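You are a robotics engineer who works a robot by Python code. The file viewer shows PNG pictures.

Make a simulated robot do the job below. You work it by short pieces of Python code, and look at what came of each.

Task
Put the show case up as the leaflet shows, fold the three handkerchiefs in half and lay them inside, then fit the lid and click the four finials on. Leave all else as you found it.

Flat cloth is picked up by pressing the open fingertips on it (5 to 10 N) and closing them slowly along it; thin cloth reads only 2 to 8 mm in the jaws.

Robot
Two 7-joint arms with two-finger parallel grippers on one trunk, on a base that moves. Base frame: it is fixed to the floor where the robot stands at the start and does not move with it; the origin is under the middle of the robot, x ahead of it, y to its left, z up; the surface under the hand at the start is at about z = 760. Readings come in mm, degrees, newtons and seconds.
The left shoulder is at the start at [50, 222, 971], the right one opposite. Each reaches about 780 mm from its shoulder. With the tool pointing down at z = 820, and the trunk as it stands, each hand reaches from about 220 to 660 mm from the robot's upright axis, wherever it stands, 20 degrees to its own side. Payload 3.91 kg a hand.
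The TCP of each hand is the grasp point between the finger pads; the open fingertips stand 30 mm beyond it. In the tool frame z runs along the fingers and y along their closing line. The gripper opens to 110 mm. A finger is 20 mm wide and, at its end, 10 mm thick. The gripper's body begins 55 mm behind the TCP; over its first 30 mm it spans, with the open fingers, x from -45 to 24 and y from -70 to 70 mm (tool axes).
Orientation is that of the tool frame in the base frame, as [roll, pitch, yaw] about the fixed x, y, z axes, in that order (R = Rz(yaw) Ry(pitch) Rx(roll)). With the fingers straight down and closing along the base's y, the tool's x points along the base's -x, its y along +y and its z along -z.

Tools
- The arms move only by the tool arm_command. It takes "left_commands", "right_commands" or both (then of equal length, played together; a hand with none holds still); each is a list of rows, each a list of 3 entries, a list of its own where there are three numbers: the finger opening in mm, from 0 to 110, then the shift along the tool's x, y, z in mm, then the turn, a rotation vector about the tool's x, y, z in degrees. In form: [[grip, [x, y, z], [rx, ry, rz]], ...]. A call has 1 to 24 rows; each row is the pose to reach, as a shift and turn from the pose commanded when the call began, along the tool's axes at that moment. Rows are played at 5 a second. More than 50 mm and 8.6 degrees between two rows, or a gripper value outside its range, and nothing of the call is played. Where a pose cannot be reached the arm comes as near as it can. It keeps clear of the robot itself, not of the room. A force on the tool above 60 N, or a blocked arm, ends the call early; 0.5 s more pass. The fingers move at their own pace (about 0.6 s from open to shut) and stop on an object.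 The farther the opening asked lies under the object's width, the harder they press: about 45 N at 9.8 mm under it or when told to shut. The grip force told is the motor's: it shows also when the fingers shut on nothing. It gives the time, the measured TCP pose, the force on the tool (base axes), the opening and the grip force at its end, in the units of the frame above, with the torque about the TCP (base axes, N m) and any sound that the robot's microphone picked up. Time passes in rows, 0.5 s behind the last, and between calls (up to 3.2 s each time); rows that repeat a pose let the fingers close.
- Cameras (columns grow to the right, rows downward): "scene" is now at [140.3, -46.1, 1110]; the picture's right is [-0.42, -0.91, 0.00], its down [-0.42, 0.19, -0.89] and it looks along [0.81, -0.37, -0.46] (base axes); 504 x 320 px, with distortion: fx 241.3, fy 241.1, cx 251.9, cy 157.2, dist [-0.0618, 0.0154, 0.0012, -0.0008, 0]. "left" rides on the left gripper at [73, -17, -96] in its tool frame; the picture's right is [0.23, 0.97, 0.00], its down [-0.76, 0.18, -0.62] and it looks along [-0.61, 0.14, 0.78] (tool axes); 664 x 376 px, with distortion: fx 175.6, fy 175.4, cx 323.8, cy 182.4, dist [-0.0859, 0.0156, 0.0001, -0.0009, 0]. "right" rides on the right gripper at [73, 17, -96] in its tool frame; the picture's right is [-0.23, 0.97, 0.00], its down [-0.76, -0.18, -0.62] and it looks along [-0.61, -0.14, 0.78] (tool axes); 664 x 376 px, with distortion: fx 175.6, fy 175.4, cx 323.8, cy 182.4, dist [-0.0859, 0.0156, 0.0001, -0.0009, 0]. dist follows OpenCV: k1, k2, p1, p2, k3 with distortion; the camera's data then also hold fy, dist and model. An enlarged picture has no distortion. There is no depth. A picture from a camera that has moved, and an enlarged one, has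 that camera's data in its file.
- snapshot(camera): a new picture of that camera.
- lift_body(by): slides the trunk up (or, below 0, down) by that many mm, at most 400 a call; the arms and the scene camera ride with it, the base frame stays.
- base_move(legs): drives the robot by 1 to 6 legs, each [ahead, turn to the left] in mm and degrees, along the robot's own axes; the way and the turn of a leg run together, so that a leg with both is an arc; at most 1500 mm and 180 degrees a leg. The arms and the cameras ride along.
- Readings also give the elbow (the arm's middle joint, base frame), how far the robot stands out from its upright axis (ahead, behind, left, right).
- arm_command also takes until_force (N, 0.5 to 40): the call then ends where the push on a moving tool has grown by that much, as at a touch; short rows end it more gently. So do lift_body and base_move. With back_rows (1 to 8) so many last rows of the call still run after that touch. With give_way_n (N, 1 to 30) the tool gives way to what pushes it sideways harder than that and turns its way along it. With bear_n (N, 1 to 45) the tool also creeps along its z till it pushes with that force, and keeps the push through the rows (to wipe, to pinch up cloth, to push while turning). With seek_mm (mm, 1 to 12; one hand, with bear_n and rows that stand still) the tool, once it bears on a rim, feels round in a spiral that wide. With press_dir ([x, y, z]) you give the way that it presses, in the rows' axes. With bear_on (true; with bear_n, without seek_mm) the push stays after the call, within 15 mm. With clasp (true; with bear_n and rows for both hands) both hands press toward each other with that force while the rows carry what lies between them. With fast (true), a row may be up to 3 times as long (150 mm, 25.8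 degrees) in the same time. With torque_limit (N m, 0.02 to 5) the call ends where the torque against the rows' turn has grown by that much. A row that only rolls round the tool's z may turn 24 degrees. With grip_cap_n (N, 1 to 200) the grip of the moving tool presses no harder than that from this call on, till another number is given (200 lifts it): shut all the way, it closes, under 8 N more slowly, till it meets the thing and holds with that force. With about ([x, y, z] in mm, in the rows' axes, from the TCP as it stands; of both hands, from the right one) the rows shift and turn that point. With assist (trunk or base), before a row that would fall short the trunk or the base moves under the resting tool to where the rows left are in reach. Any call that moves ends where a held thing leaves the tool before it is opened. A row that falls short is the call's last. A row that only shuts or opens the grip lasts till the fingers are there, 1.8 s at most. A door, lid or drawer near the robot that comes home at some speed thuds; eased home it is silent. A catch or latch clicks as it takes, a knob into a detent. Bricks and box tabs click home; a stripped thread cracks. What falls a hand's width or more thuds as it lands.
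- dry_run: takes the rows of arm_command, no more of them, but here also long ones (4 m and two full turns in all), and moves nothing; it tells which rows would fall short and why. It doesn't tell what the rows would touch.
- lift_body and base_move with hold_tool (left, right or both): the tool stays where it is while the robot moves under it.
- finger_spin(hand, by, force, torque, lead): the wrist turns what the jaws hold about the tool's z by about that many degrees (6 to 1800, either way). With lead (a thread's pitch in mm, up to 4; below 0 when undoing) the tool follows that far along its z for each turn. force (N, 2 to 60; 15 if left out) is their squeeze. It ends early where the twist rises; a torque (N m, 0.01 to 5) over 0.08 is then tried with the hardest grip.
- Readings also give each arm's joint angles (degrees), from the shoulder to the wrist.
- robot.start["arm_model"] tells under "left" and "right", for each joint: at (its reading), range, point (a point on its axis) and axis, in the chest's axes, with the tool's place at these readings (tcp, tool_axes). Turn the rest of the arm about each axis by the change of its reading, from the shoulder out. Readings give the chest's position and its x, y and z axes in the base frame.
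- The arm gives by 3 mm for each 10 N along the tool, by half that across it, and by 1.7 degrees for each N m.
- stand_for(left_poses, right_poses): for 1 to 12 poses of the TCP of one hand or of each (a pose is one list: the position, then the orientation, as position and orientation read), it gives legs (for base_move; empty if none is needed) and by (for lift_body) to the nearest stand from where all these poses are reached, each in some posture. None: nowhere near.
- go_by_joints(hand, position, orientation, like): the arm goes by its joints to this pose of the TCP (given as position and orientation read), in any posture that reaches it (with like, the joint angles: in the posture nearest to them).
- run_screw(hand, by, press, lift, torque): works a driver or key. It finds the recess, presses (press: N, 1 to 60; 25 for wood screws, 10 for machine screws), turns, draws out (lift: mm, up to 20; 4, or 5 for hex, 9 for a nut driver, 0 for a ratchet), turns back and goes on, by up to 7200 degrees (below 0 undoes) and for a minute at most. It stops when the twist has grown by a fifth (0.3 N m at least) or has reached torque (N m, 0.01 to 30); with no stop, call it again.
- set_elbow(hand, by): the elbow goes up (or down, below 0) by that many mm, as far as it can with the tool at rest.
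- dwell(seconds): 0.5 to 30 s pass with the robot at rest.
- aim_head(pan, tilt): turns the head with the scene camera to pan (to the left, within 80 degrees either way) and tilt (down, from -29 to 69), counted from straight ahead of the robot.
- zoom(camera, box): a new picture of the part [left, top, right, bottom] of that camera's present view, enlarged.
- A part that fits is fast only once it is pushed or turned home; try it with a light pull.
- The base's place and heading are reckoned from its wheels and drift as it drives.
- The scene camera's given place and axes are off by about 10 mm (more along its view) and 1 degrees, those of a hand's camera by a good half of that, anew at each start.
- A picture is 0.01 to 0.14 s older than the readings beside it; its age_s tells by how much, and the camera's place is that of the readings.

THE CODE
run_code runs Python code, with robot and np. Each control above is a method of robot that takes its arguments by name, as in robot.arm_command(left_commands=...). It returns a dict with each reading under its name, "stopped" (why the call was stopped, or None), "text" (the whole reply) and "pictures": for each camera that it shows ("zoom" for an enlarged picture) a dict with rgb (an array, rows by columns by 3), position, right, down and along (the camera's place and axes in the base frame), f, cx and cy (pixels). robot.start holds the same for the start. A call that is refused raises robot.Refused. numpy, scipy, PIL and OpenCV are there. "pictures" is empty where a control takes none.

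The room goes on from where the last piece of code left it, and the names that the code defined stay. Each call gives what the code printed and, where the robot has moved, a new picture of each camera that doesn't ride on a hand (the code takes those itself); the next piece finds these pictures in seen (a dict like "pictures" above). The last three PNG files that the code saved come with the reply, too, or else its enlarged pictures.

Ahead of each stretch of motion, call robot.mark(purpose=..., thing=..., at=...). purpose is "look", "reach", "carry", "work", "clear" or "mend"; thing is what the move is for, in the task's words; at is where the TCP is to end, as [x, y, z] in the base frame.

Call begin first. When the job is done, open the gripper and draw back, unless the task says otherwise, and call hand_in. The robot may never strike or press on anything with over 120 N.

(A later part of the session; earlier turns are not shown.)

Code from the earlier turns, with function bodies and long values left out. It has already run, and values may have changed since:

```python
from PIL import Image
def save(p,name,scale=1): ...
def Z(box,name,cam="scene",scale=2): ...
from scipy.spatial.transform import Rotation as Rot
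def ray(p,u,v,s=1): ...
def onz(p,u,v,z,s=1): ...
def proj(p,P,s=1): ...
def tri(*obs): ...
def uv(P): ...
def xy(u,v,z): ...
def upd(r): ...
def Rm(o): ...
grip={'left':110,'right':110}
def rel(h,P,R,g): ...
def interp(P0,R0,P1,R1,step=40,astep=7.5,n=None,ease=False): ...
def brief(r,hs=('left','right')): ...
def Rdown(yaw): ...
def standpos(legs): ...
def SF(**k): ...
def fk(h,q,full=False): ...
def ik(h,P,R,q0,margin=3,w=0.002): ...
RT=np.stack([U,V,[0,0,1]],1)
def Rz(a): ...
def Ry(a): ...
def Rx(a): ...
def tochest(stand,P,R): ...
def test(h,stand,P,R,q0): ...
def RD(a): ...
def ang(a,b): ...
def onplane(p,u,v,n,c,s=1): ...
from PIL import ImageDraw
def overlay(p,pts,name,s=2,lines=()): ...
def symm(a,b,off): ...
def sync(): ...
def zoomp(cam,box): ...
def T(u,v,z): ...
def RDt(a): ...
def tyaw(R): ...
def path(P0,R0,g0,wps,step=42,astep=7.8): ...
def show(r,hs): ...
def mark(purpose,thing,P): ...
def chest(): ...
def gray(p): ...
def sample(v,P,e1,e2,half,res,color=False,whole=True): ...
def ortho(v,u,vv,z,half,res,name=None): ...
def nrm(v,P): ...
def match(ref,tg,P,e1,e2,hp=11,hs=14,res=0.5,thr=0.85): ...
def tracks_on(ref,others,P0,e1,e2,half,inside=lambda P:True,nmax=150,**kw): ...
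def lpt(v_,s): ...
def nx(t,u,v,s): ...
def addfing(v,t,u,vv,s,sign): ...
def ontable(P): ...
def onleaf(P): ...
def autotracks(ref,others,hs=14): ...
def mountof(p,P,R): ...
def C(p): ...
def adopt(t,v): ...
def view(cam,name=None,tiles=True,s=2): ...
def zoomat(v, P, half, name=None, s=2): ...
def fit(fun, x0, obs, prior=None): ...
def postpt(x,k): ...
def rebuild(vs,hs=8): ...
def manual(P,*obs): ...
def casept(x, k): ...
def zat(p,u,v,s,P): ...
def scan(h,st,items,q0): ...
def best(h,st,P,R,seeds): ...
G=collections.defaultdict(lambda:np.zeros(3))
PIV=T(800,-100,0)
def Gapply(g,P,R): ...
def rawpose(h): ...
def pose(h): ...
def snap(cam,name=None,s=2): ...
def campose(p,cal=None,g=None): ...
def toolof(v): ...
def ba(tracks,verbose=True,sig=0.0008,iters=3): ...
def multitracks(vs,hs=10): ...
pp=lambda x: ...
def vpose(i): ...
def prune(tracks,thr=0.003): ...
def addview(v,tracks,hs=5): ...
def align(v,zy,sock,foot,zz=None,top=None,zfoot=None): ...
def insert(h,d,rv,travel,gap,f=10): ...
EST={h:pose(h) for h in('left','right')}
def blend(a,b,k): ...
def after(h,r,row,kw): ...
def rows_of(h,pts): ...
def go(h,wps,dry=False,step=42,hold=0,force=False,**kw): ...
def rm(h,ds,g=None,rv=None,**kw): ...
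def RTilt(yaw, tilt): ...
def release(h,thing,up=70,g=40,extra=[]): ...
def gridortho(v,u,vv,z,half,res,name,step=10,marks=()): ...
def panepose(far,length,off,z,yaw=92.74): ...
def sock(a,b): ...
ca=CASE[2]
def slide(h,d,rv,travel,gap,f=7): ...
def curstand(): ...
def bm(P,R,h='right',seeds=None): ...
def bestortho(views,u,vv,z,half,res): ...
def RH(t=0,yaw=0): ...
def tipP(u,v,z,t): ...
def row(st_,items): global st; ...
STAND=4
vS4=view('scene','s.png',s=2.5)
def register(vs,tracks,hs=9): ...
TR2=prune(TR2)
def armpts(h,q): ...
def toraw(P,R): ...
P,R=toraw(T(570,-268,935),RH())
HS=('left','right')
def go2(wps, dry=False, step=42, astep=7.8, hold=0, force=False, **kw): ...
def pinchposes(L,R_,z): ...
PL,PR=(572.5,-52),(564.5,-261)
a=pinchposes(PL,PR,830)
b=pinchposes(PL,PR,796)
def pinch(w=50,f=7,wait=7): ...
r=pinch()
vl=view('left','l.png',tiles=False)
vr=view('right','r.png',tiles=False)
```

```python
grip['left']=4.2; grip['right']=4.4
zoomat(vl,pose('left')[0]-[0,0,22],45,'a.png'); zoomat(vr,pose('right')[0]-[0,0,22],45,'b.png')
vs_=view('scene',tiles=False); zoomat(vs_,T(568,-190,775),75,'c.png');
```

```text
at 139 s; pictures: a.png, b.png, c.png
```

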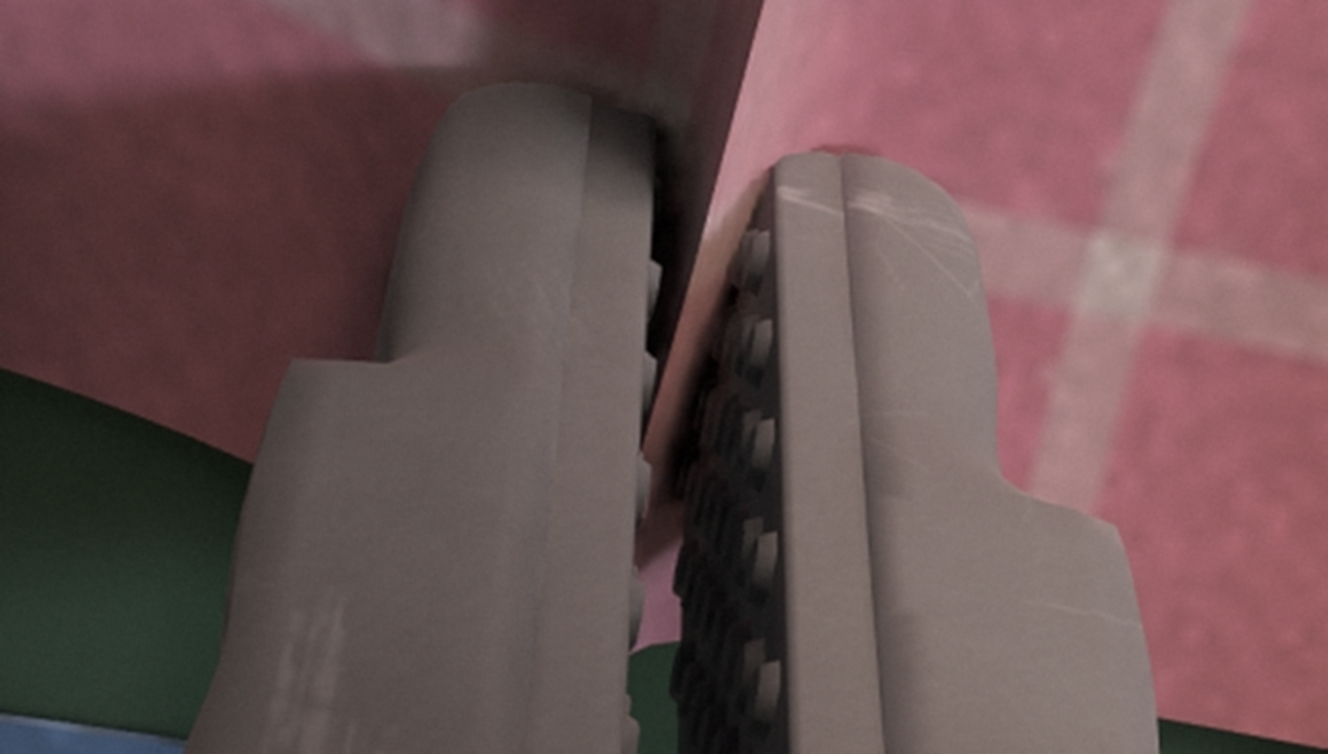

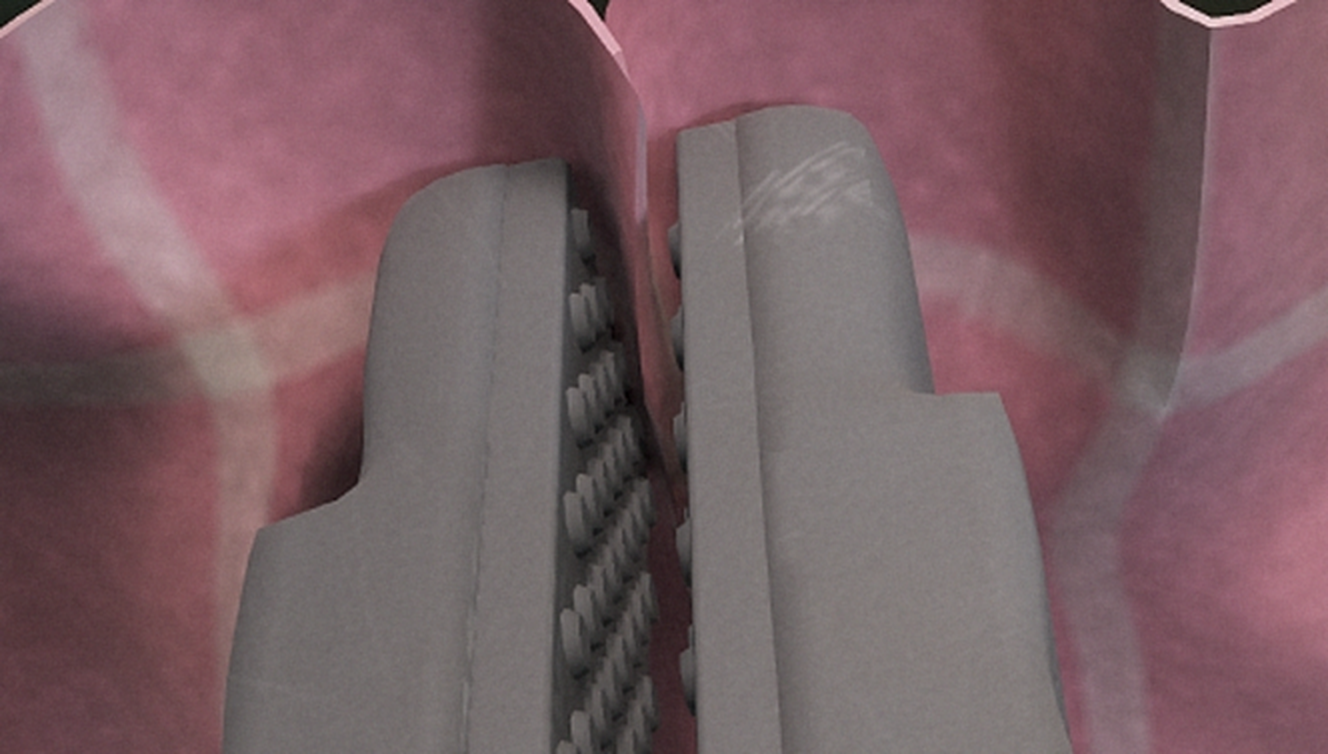

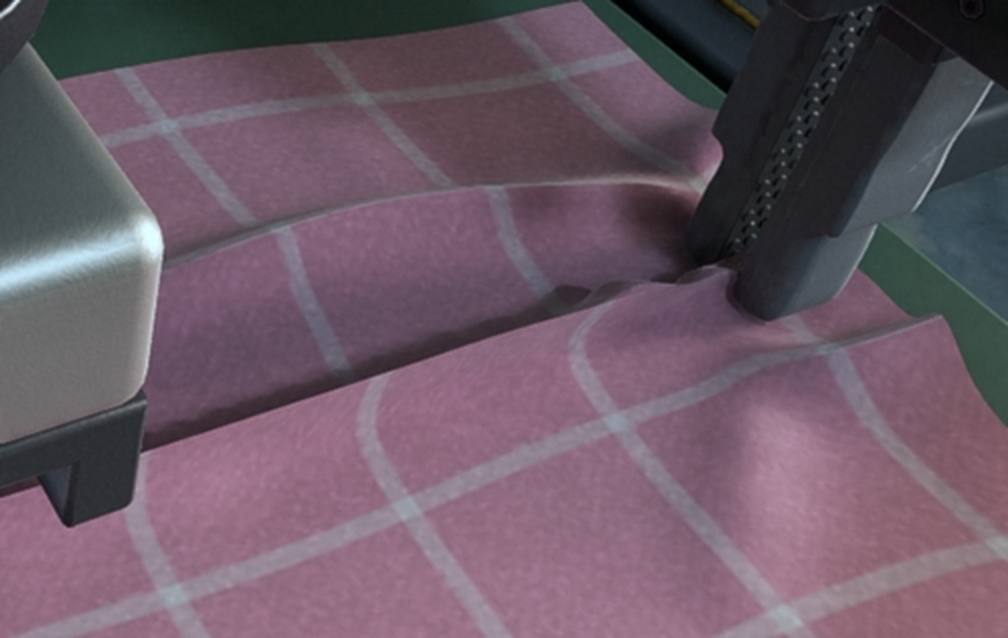

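```python
grip['left']=0; grip['right']=0
mark('work','pink handkerchief',T(572,-52,915))
(P1,R1),(P2,R2)=EST['left'],EST['right']
r=go2([(P1,R1,P2,R2,0)],hold=1)
up=lambda dz,du=0:(P1+T(du,0,dz),R1,P2+T(du,0,dz),R2,0)
r=go2([(*up(8),5),(*up(40),11),(*up(125),15)])
vl=view('left','l.png',tiles=False); vr=view('right','r.png',tiles=False)
```

```text
t 139.7 stopped: None | sound: None
  left uvz [571.2 -51.9 791.5] yaw 87.77 lean [-0.11, -0.3] F [-0.2 -1.4  2.4] M [-0.01, -0.1, -0.02] open 1.8 44.7 q [142, 4, -111, 113, -42, 62, 5]
  right uvz [ 563.9 -259.8  791.4] yaw 87.67 lean [0.2, -0.01] F [-1.1  0.7  4.8] M [0.13, 0.05, 0.15] open 1.8 45.2 q [135, 66, -115, 131, 114, -91, -37]
  > left_mean force: [-0.48, -1.34, 1.96]
  > right_mean force: [-0.71, 0.94, 4.39]
  > stops so far: 1
t 142.9 stopped: None | sound: None
  left uvz [571.6 -52.2 916.8] yaw 87.77 lean [-0.21, -0.29] F [-1.1 -1.   0.7] M [-0.17, -0.31, -0.1] open 1.8 44.3 q [136, 10, -90, 98, -44, 91, 8]
  right uvz [ 564.3 -260.7  916.3] yaw 87.67 lean [0.1, -0.0] F [0.  0.8 0.9] M [-0.05, 0.12, 0.15] open 1.8 45.1 q [146, 58, -106, 115, 130, -107, -40]
  > stops so far: 1
at 144 s; pictures: scene, l.png, r.png
```

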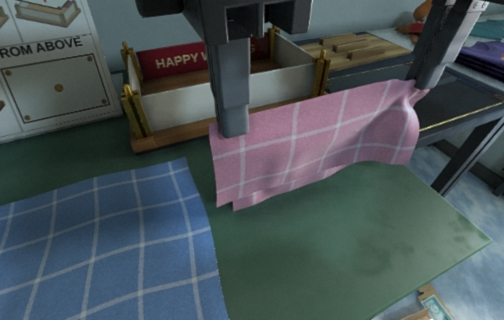

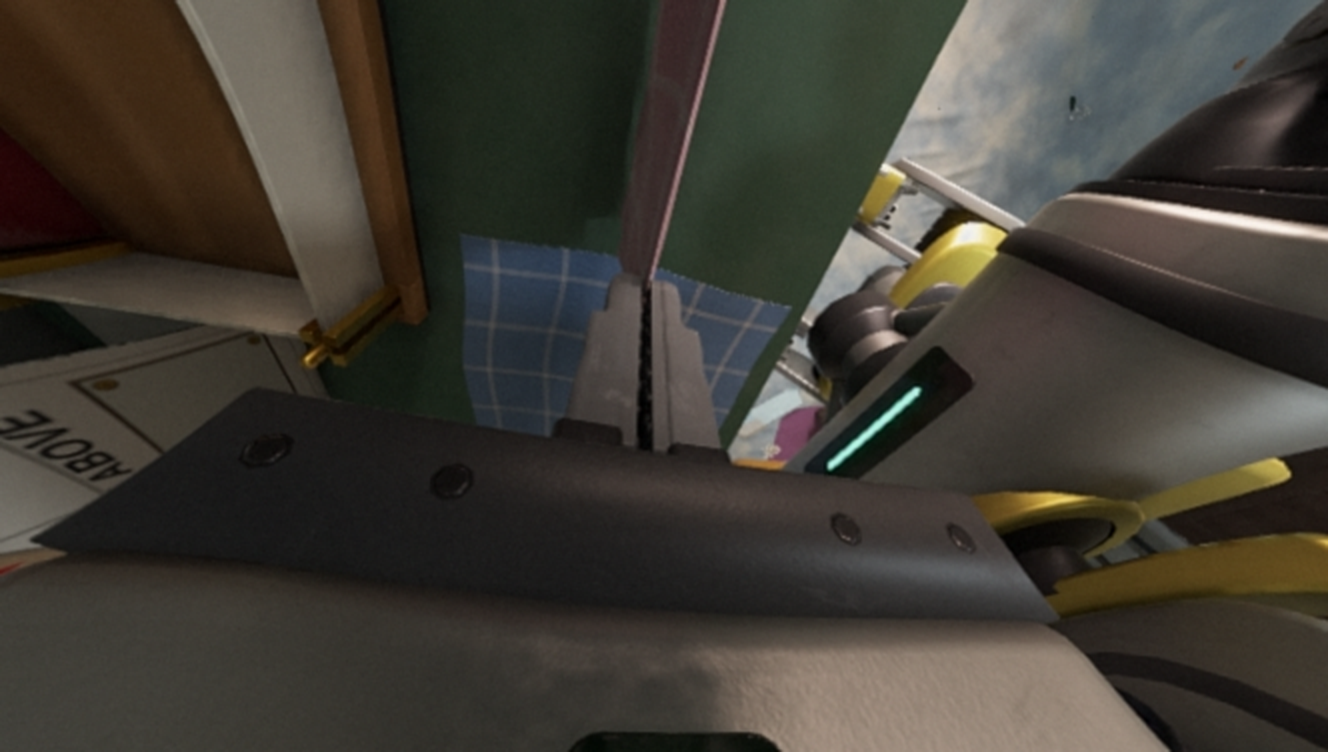

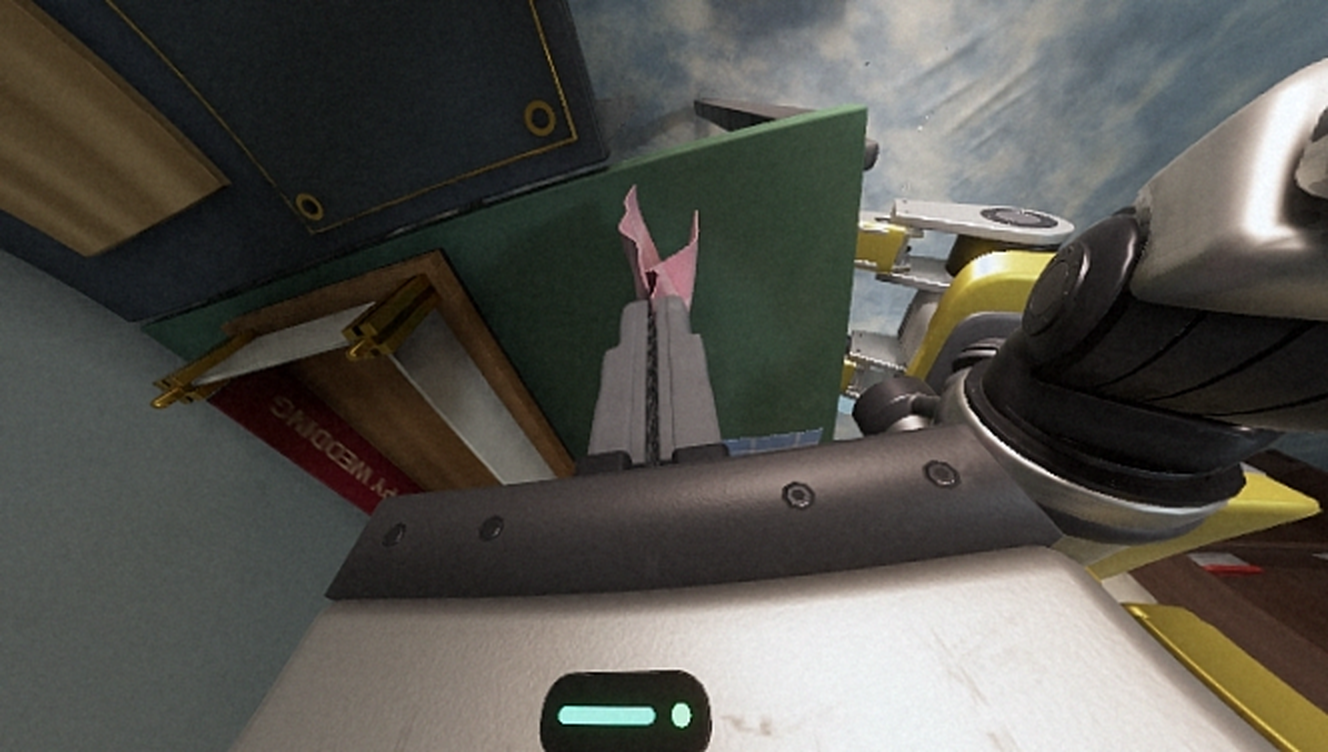

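```python
zr_=zoomat(vr,pose('right')[0]+T(0,-15,-70),65,'b.png')
vs_=view('scene'); 
P1,P2=pose('left')[0],pose('right')[0]; e1=(P2-P1)/np.linalg.norm(P2-P1); e1[2]=0
im=sample(vs_,(P1+P2)/2-[0,0,70],e1,np.array([0,0,-1.]),150,0.33,True,False); im=Image.fromarray(im); d=ImageDraw.Draw(im); n=im.width//2
for z in range(760,960,10): y=n+((P1[2]-70)-z)/0.33; d.line([0,y,10,y],fill=(255,255,0)); d.text((12,y-5),str(z),fill=(255,255,0))
im.save('a.png')
```

```text
at 145 s; pictures: b.png, a.png
```

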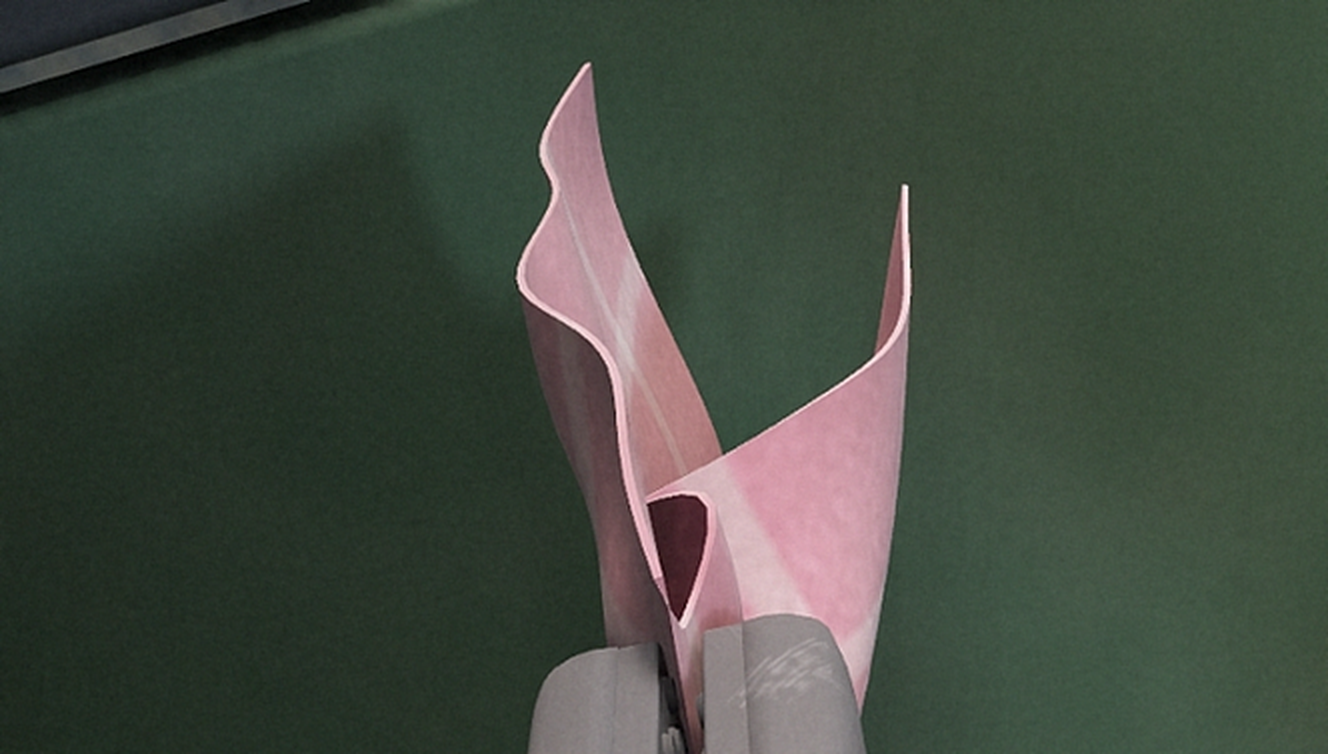

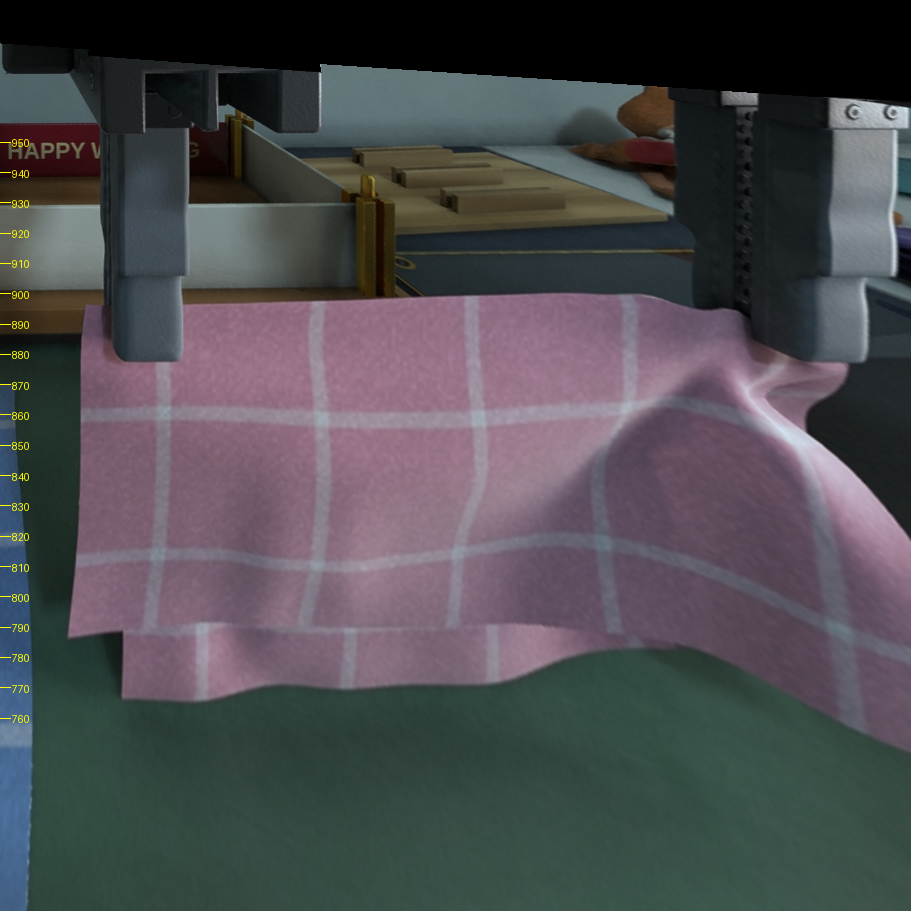

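```python
def casehands(u,z,t,span,vc=-119.5):
    # fingertips at depth u (middle of the pair), height z, leaning t
    Q=RT@Rz(ca); c=T(u,vc+(u-742)*np.tan(np.radians(ca)),z); R=RH(t,ca)
    return c+Q@[0,span/2,0]-R[:,2]*30,R,c-Q@[0,span/2,0]-R[:,2]*30,R
span=np.linalg.norm(EST['left'][0]-EST['right'][0]); print(span)
vc=-117
mark('carry','pink handkerchief',casehands(886,797,10,span,vc)[0])
seq=[(680,903,5,26),(785,892,8,22),(840,862,10,16)]
end=[(866,836,10,12),(886,797,10,10)]
go2([(*casehands(u,z,t,span,vc),0,45) for u,z,t,s in seq+end],dry=True)
r=go2([(*casehands(u,z,t,span,vc),0,s) for u,z,t,s in seq])
if r: vl=view('left','l.png',tiles=False); vr=view('right','r.png',tiles=False); vs_=view('scene',tiles=False); zoomat(vs_,T(780,-120,840),130,'c.png')
```

```text
208.33699827443039
10 rows; every row is in reach
t 147.9 stopped: None | sound: None
  left uvz [837.5 -14.7 891.1] yaw 88.97 lean [10.05, 0.02] F [-0.5 -1.7  0.7] M [0.03, -0.17, 0.0] open 1.8 45.0 q [122, 11, -102, 63, -69, 94, -29]
  right uvz [ 833.5 -223.4  890.8] yaw 88.97 lean [9.85, 0.02] F [-0.5  0.7 -0.8] M [-0.07, 0.08, 0.08] open 1.8 45.0 q [122, 21, -109, 60, 115, -91, -64]
  > stops so far: 1
at 148 s; pictures: scene, l.png, r.png, c.png
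```

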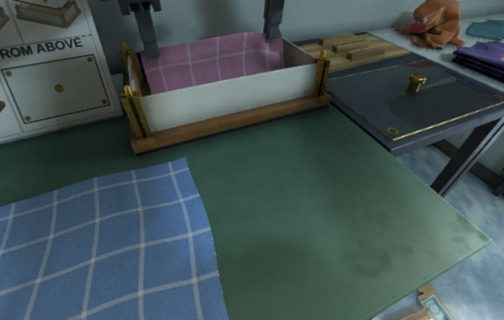

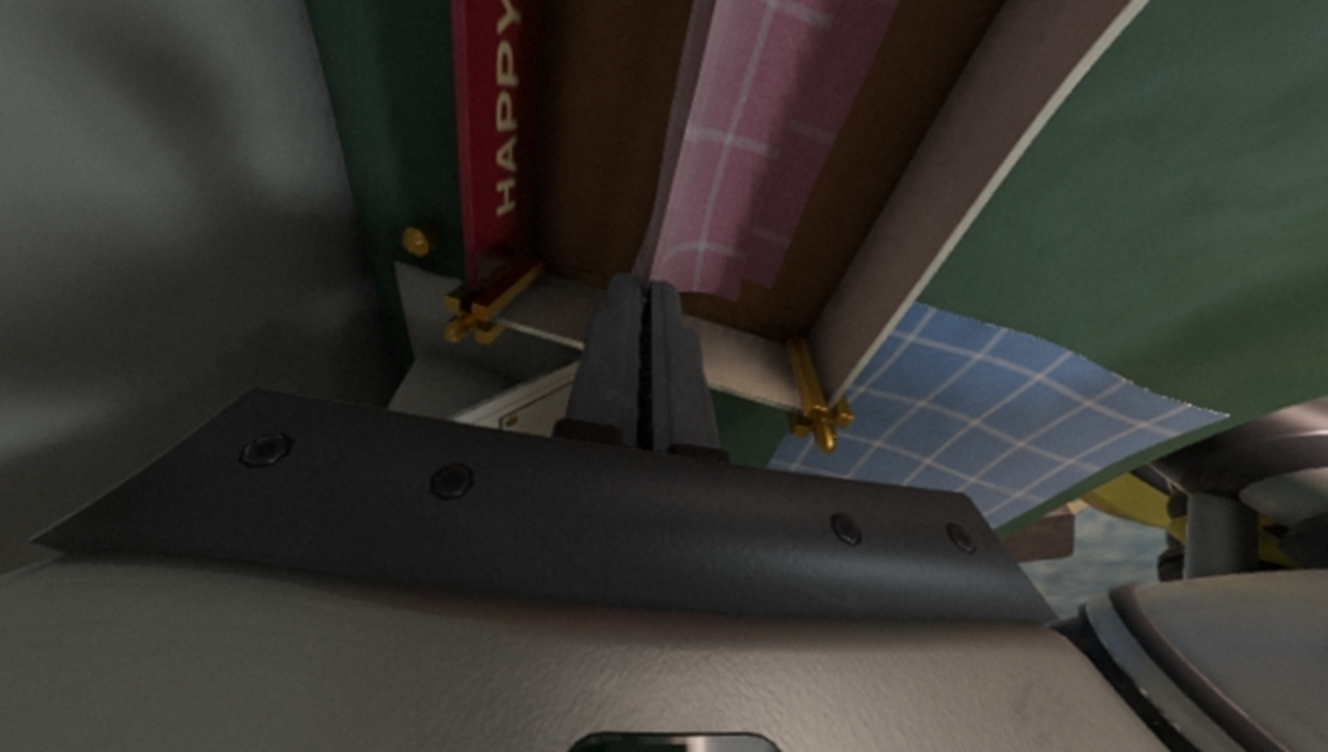

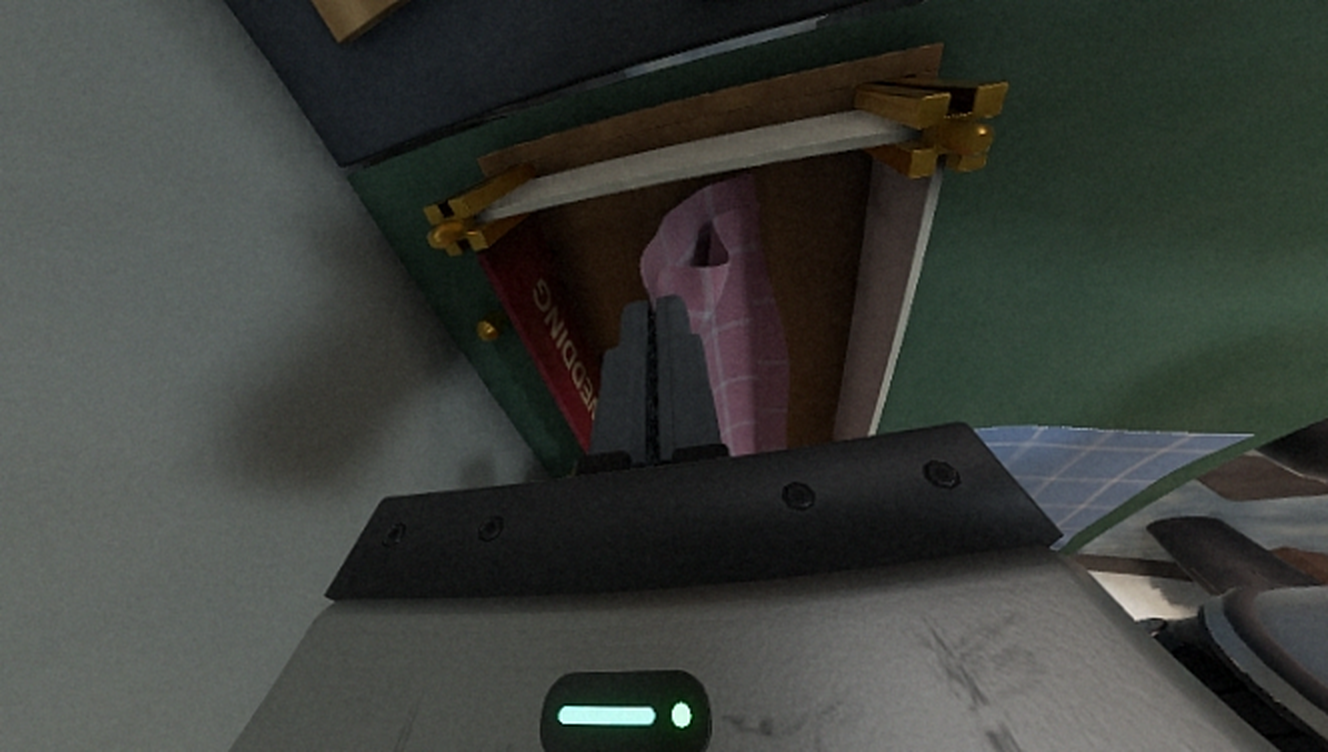

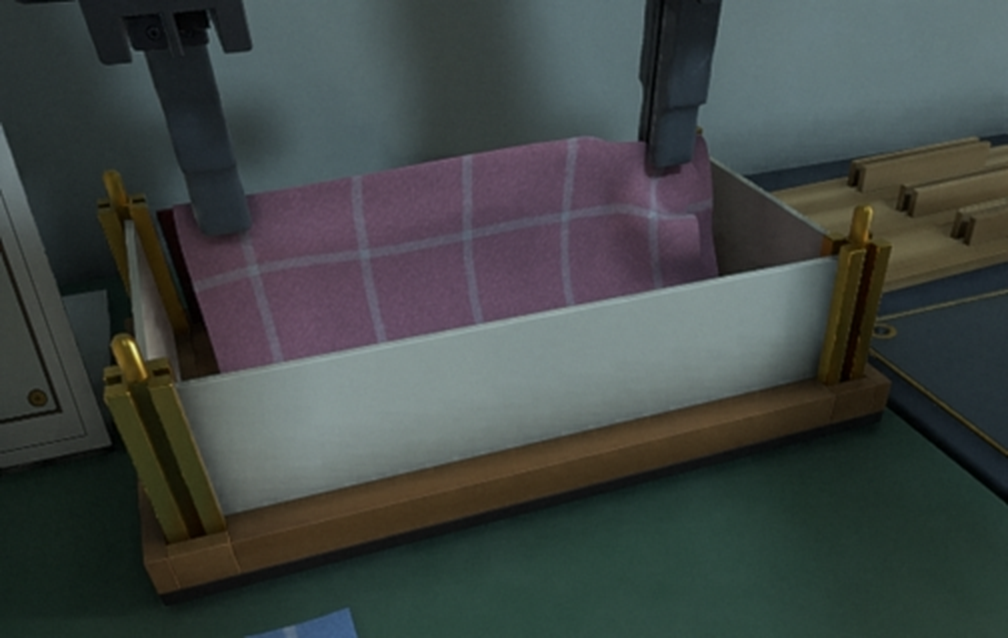

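```python
zoomat(vl,T(800,-40,790),90); zoomat(vr,T(800,-220,790),90)
f=gridortho(vl,830,-60,786,110,0.33,'a.png'); f=gridortho(vr,830,-190,786,110,0.33,'b.png')
```

```text
at 148 s; pictures: a.png, b.png
```

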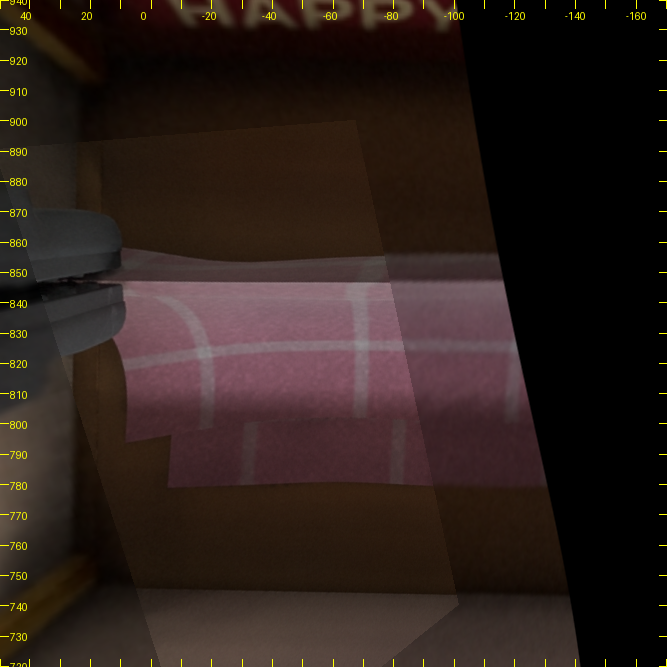

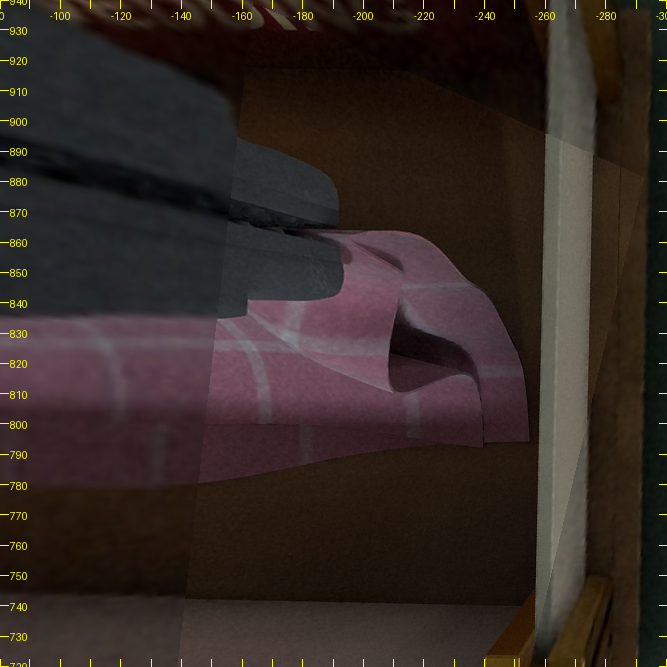

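```python
r=go2([(*casehands(u,z,t,span,vc),0,s) for u,z,t,s in [(866,836,10,12),(883,814,10,10),(894,796,10,9)]])
mark('clear','pink handkerchief',casehands(870,880,8,span,vc)[0])
r=go2([(*casehands(894,796,10,span,vc),14),(*casehands(894,797,10,span,vc),14),(*casehands(894,798,10,span,vc),14),(*casehands(894,826,10,span,vc),14,8),(*casehands(865,895,8,span,vc),16,30)])
def look(u=830,z=788):
    global vl,vr
    vl=view('left'); vr=view('right')
    gridortho(vl,u,-60,z,115,0.33,'a.png'); gridortho(vr,u,-180,z,115,0.33,'b.png')
look()
```

```text
t 150.4 stopped: None | sound: None
  left uvz [891.2 -15.8 825.9] yaw 88.97 lean [10.15, 0.01] F [-0.8 -1.2  2.7] M [-0.2, -0.41, -0.03] open 1.8 44.4 q [113, 7, -105, 53, -73, 88, -36]
  right uvz [ 886.6 -224.4  825.1] yaw 89.07 lean [10.15, -0.07] F [-1.   1.5  0.6] M [-0.13, 0.13, 0.15] open 1.8 45.0 q [112, 13, -109, 45, 111, -86, -71]
  > stops so far: 1
t 153.0 stopped: None | sound: None
  left uvz [862.4 -15.  924.4] yaw 88.97 lean [7.87, -0.24] F [ 0.3 -0.3 -0.3] M [-0.01, -0.09, -0.19] open 16.9 0.0 q [121, 3, -101, 43, -68, 101, -40]
  right uvz [ 859.4 -223.3  924.6] yaw 88.67 lean [7.77, -0.28] F [-1.1 -0.3  1.1] M [0.13, -0.01, -0.03] open 16.9 0.1 q [120, 8, -107, 33, 114, -101, -76]
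  > stops so far: 1
at 153 s; pictures: scene, a.png, b.png
```

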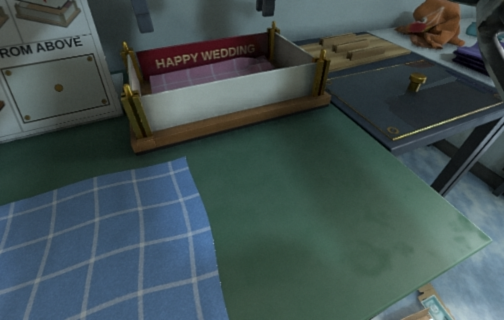

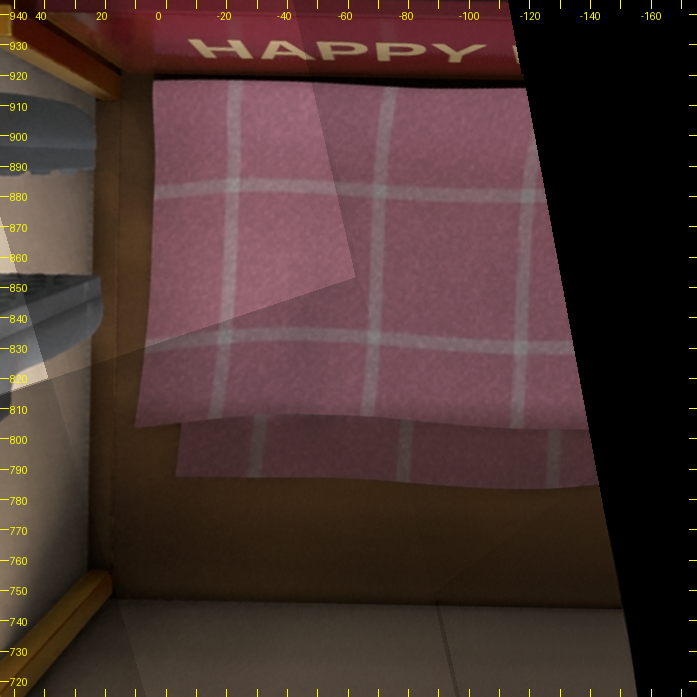

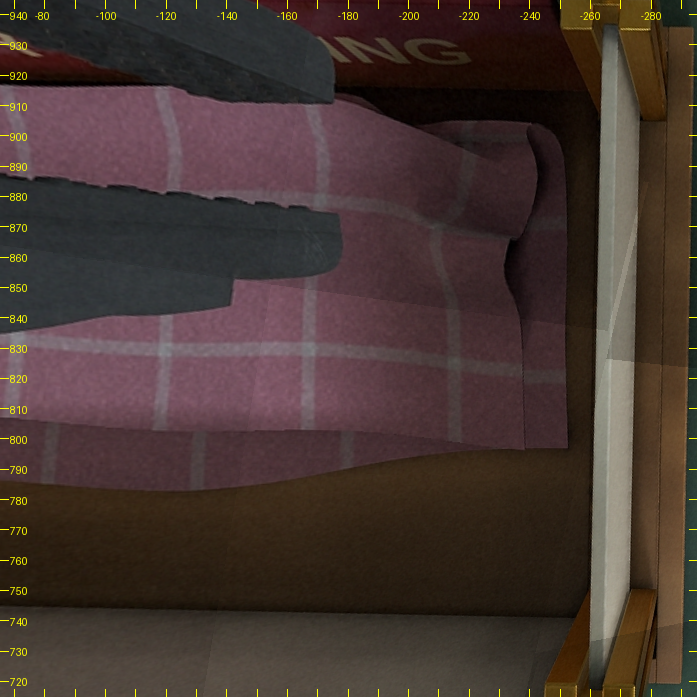

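```python
PLEFT=[t for t in TR2]
def kill(vlo,vhi):
    for t in TR2:
        u,v_,z=uv(t['P'])
        if ontable(t['P']) and vlo<v_<vhi: t['dead']=True
kill(-300,-24)
def rotabout(P,R,a):
    s=curstand(); c=T(s[0],s[1],0); return Rz(a)@(P-c)+c,Rz(a)@R
def turn(a):
    global STAND
    r=upd(robot.base_move(legs=[[0,float(a)]])); show(r,HS)
    G[STAND+1]=G[STAND].copy(); STAND+=1
    for h in EST: EST[h]=pose(h)
    print(np.round(curstand(),1)); return r
PL,PR=(579+7,216),(569.5+7,4)
a=pinchposes(PL,PR,850); da=18
mark('reach','blue handkerchief',T(*PL,791))
tg=(*rotabout(a[0],a[1],-da),*rotabout(a[2],a[3],-da))
print(uv(tg[0]),uv(tg[2]))
mid=casehands(700,893,4,212,-50)
r=go2([(*mid,40),(*tg,50)])
if r:
    r=turn(da)
    vs_=view('scene'); vl=view('left','l.png'); vr=view('right','r.png'); register([vs_,vl,vr],TR2)
    gridortho(vs_,575,110,762,170,0.4,'a.png',step=20,marks=[PL,PR])
```

```text
[628.2 121.9 850. ] [553.6 -76.8 850. ]
t 155.6 stopped: None | sound: None
  left uvz [627.9 122.4 850.1] yaw 69.17 lean [-0.09, 0.04] F [ 1.3 -0.5  1.2] M [-0.16, 0.12, -0.1] open 50.7 0.0 q [128, 46, -94, 125, -55, 94, -21]
  right uvz [553.4 -76.4 849.5] yaw 69.27 lean [0.08, -0.35] F [-0.9  0.2 -0.4] M [0.07, 0.01, 0.17] open 51.0 0.1 q [143, 28, -104, 123, 136, -78, 4]
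  > stops so far: 1
t 157.1 stopped: None | sound: None
  left uvz [586.1 215.8 850.1] yaw 87.17 lean [-0.1, 0.0] F [0.2 0.3 0.6] M [-0.1, -0.16, -0.22] open 50.7 0.0 q [128, 46, -94, 125, -55, 94, -21]
  right uvz [576.7   3.7 849.7] yaw 87.27 lean [0.09, -0.3] F [-0.4 -0.9  1. ] M [0.15, 0.06, 0.16] open 51.0 0.0 q [143, 28, -104, 123, 136, -78, 4]
  > stops so far: 1
[310.2  35.9   6.6 872.4]
register 141 G [-0.7 -0.3] -0.07 med res 0.22
at 157 s; pictures: scene, l.png, r.png, a.png
```

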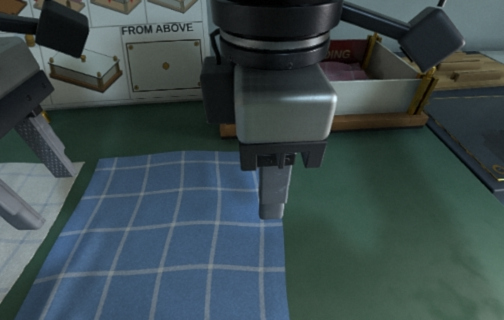

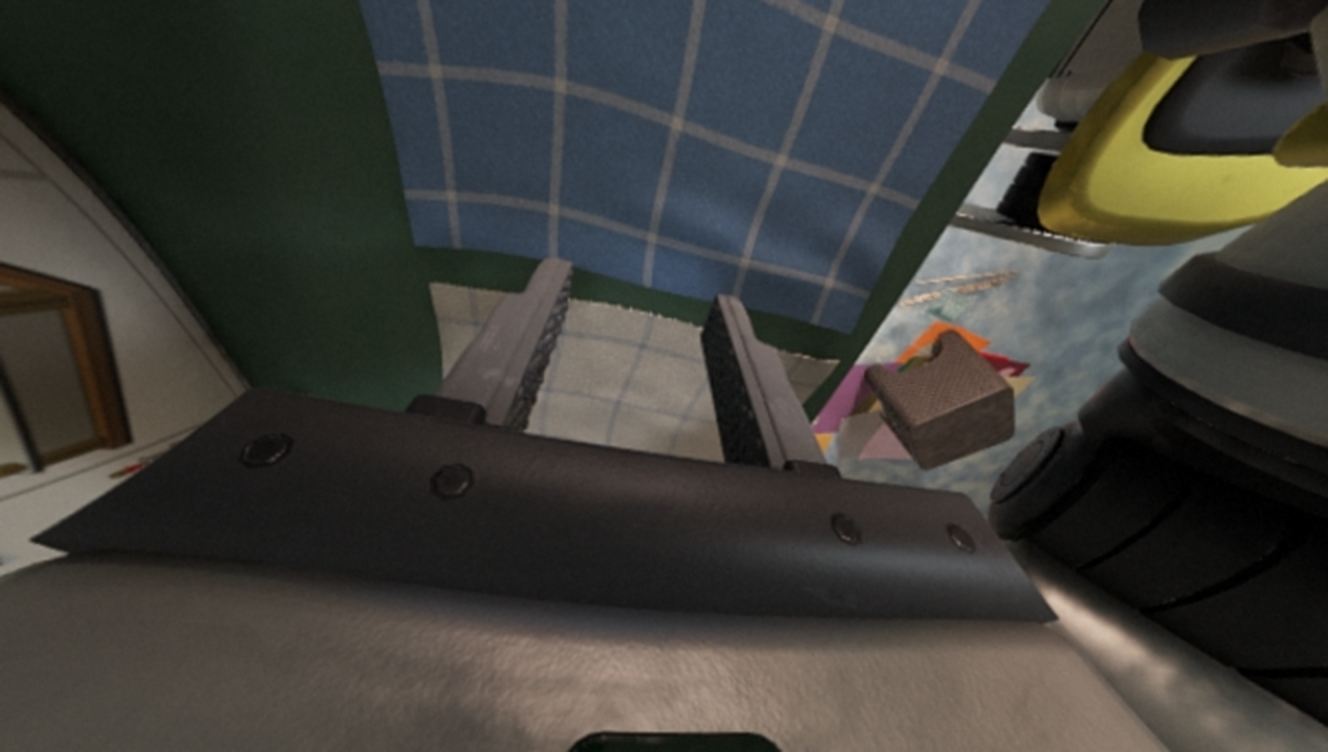

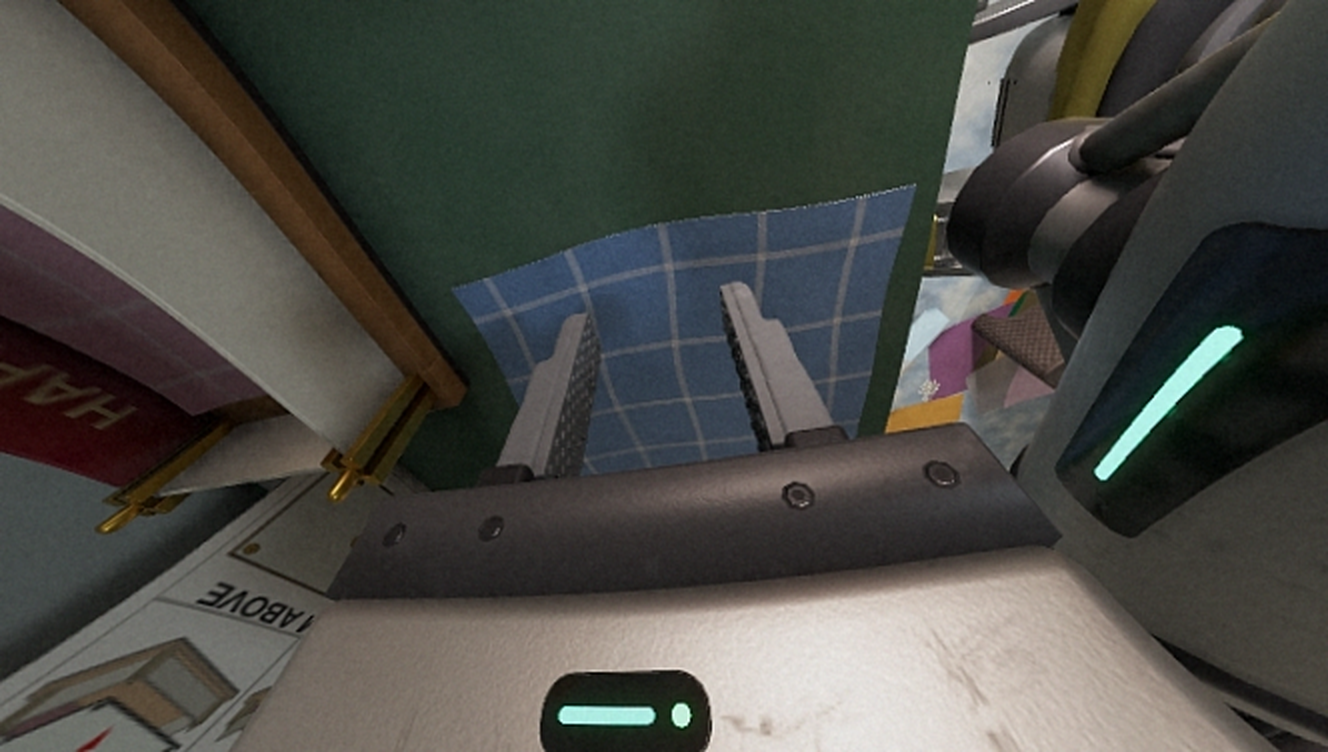

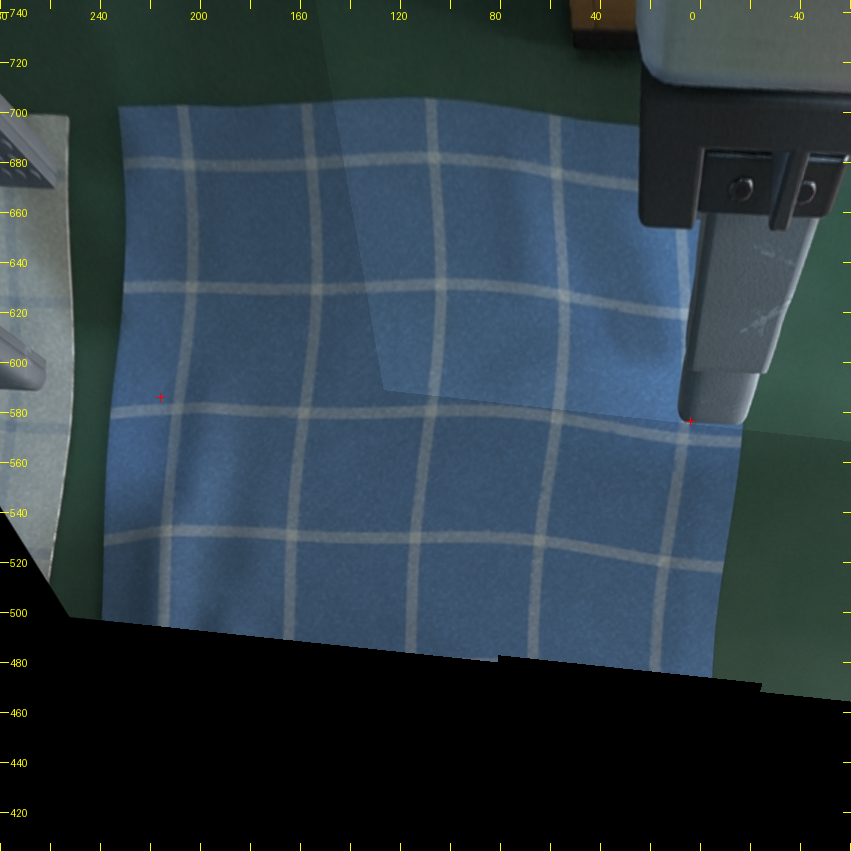

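```python
def pinch(w=50,f=7,wait=6):
    gs=[w]*wait+list(np.arange(w-4.5,12,-4.5))+[0,0]
    rows=[[float(g),[0,0,0],[0,0,0]] for g in gs]
    r=upd(robot.arm_command(left_commands=rows,right_commands=rows,bear_n=f)); show(r,HS)
    for h in HS: grip[h]=0; after(h,r,rows[-1],dict(bear_n=f))
    return r
PL,PR=(585.5,215),(575.5,3)
mark('reach','blue handkerchief',T(*PL,791))
r=go2([(*pinchposes(PL,PR,815),50),(*pinchposes(PL,PR,795),50,12)])
if r:
    mark('work','blue handkerchief',T(*PL,791))
    r=pinch()
    vl=view('left','l.png',tiles=False); vr=view('right','r.png',tiles=False)
```

```text
t 158.1 stopped: None | sound: None
  left uvz [585.5 214.9 795. ] yaw 87.03 lean [-0.1, 0.01] F [-0.4 -0.3  0.4] M [-0.08, -0.34, -0.04] open 50.7 0.0 q [122, 48, -98, 131, -63, 88, -18]
  right uvz [575.4   3.4 794.8] yaw 87.13 lean [0.08, -0.3] F [-0.9 -0.2  1. ] M [-0.0, -0.04, 0.13] open 51.0 0.1 q [139, 26, -109, 129, 128, -70, 8]
  > stops so far: 1
t 163.6 stopped: None | sound: None
  left uvz [586.  214.6 791.3] yaw 87.53 lean [0.5, -0.02] F [ 1.3 -0.1  8. ] M [0.02, -0.11, -0.11] open 1.8 44.9 q [121, 48, -98, 132, -64, 88, -17]
  right uvz [575.6   3.4 791.3] yaw 87.03 lean [0.2, -0.01] F [0.2 2.5 7.5] M [-0.18, 0.01, 0.11] open 1.8 44.8 q [138, 26, -109, 130, 128, -69, 9]
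  > left_mean force: [-0.68, -0.34, 6.33]
  > right_mean force: [-0.43, 1.33, 6.13]
  > stops so far: 1
at 164 s; pictures: scene, l.png, r.png
```

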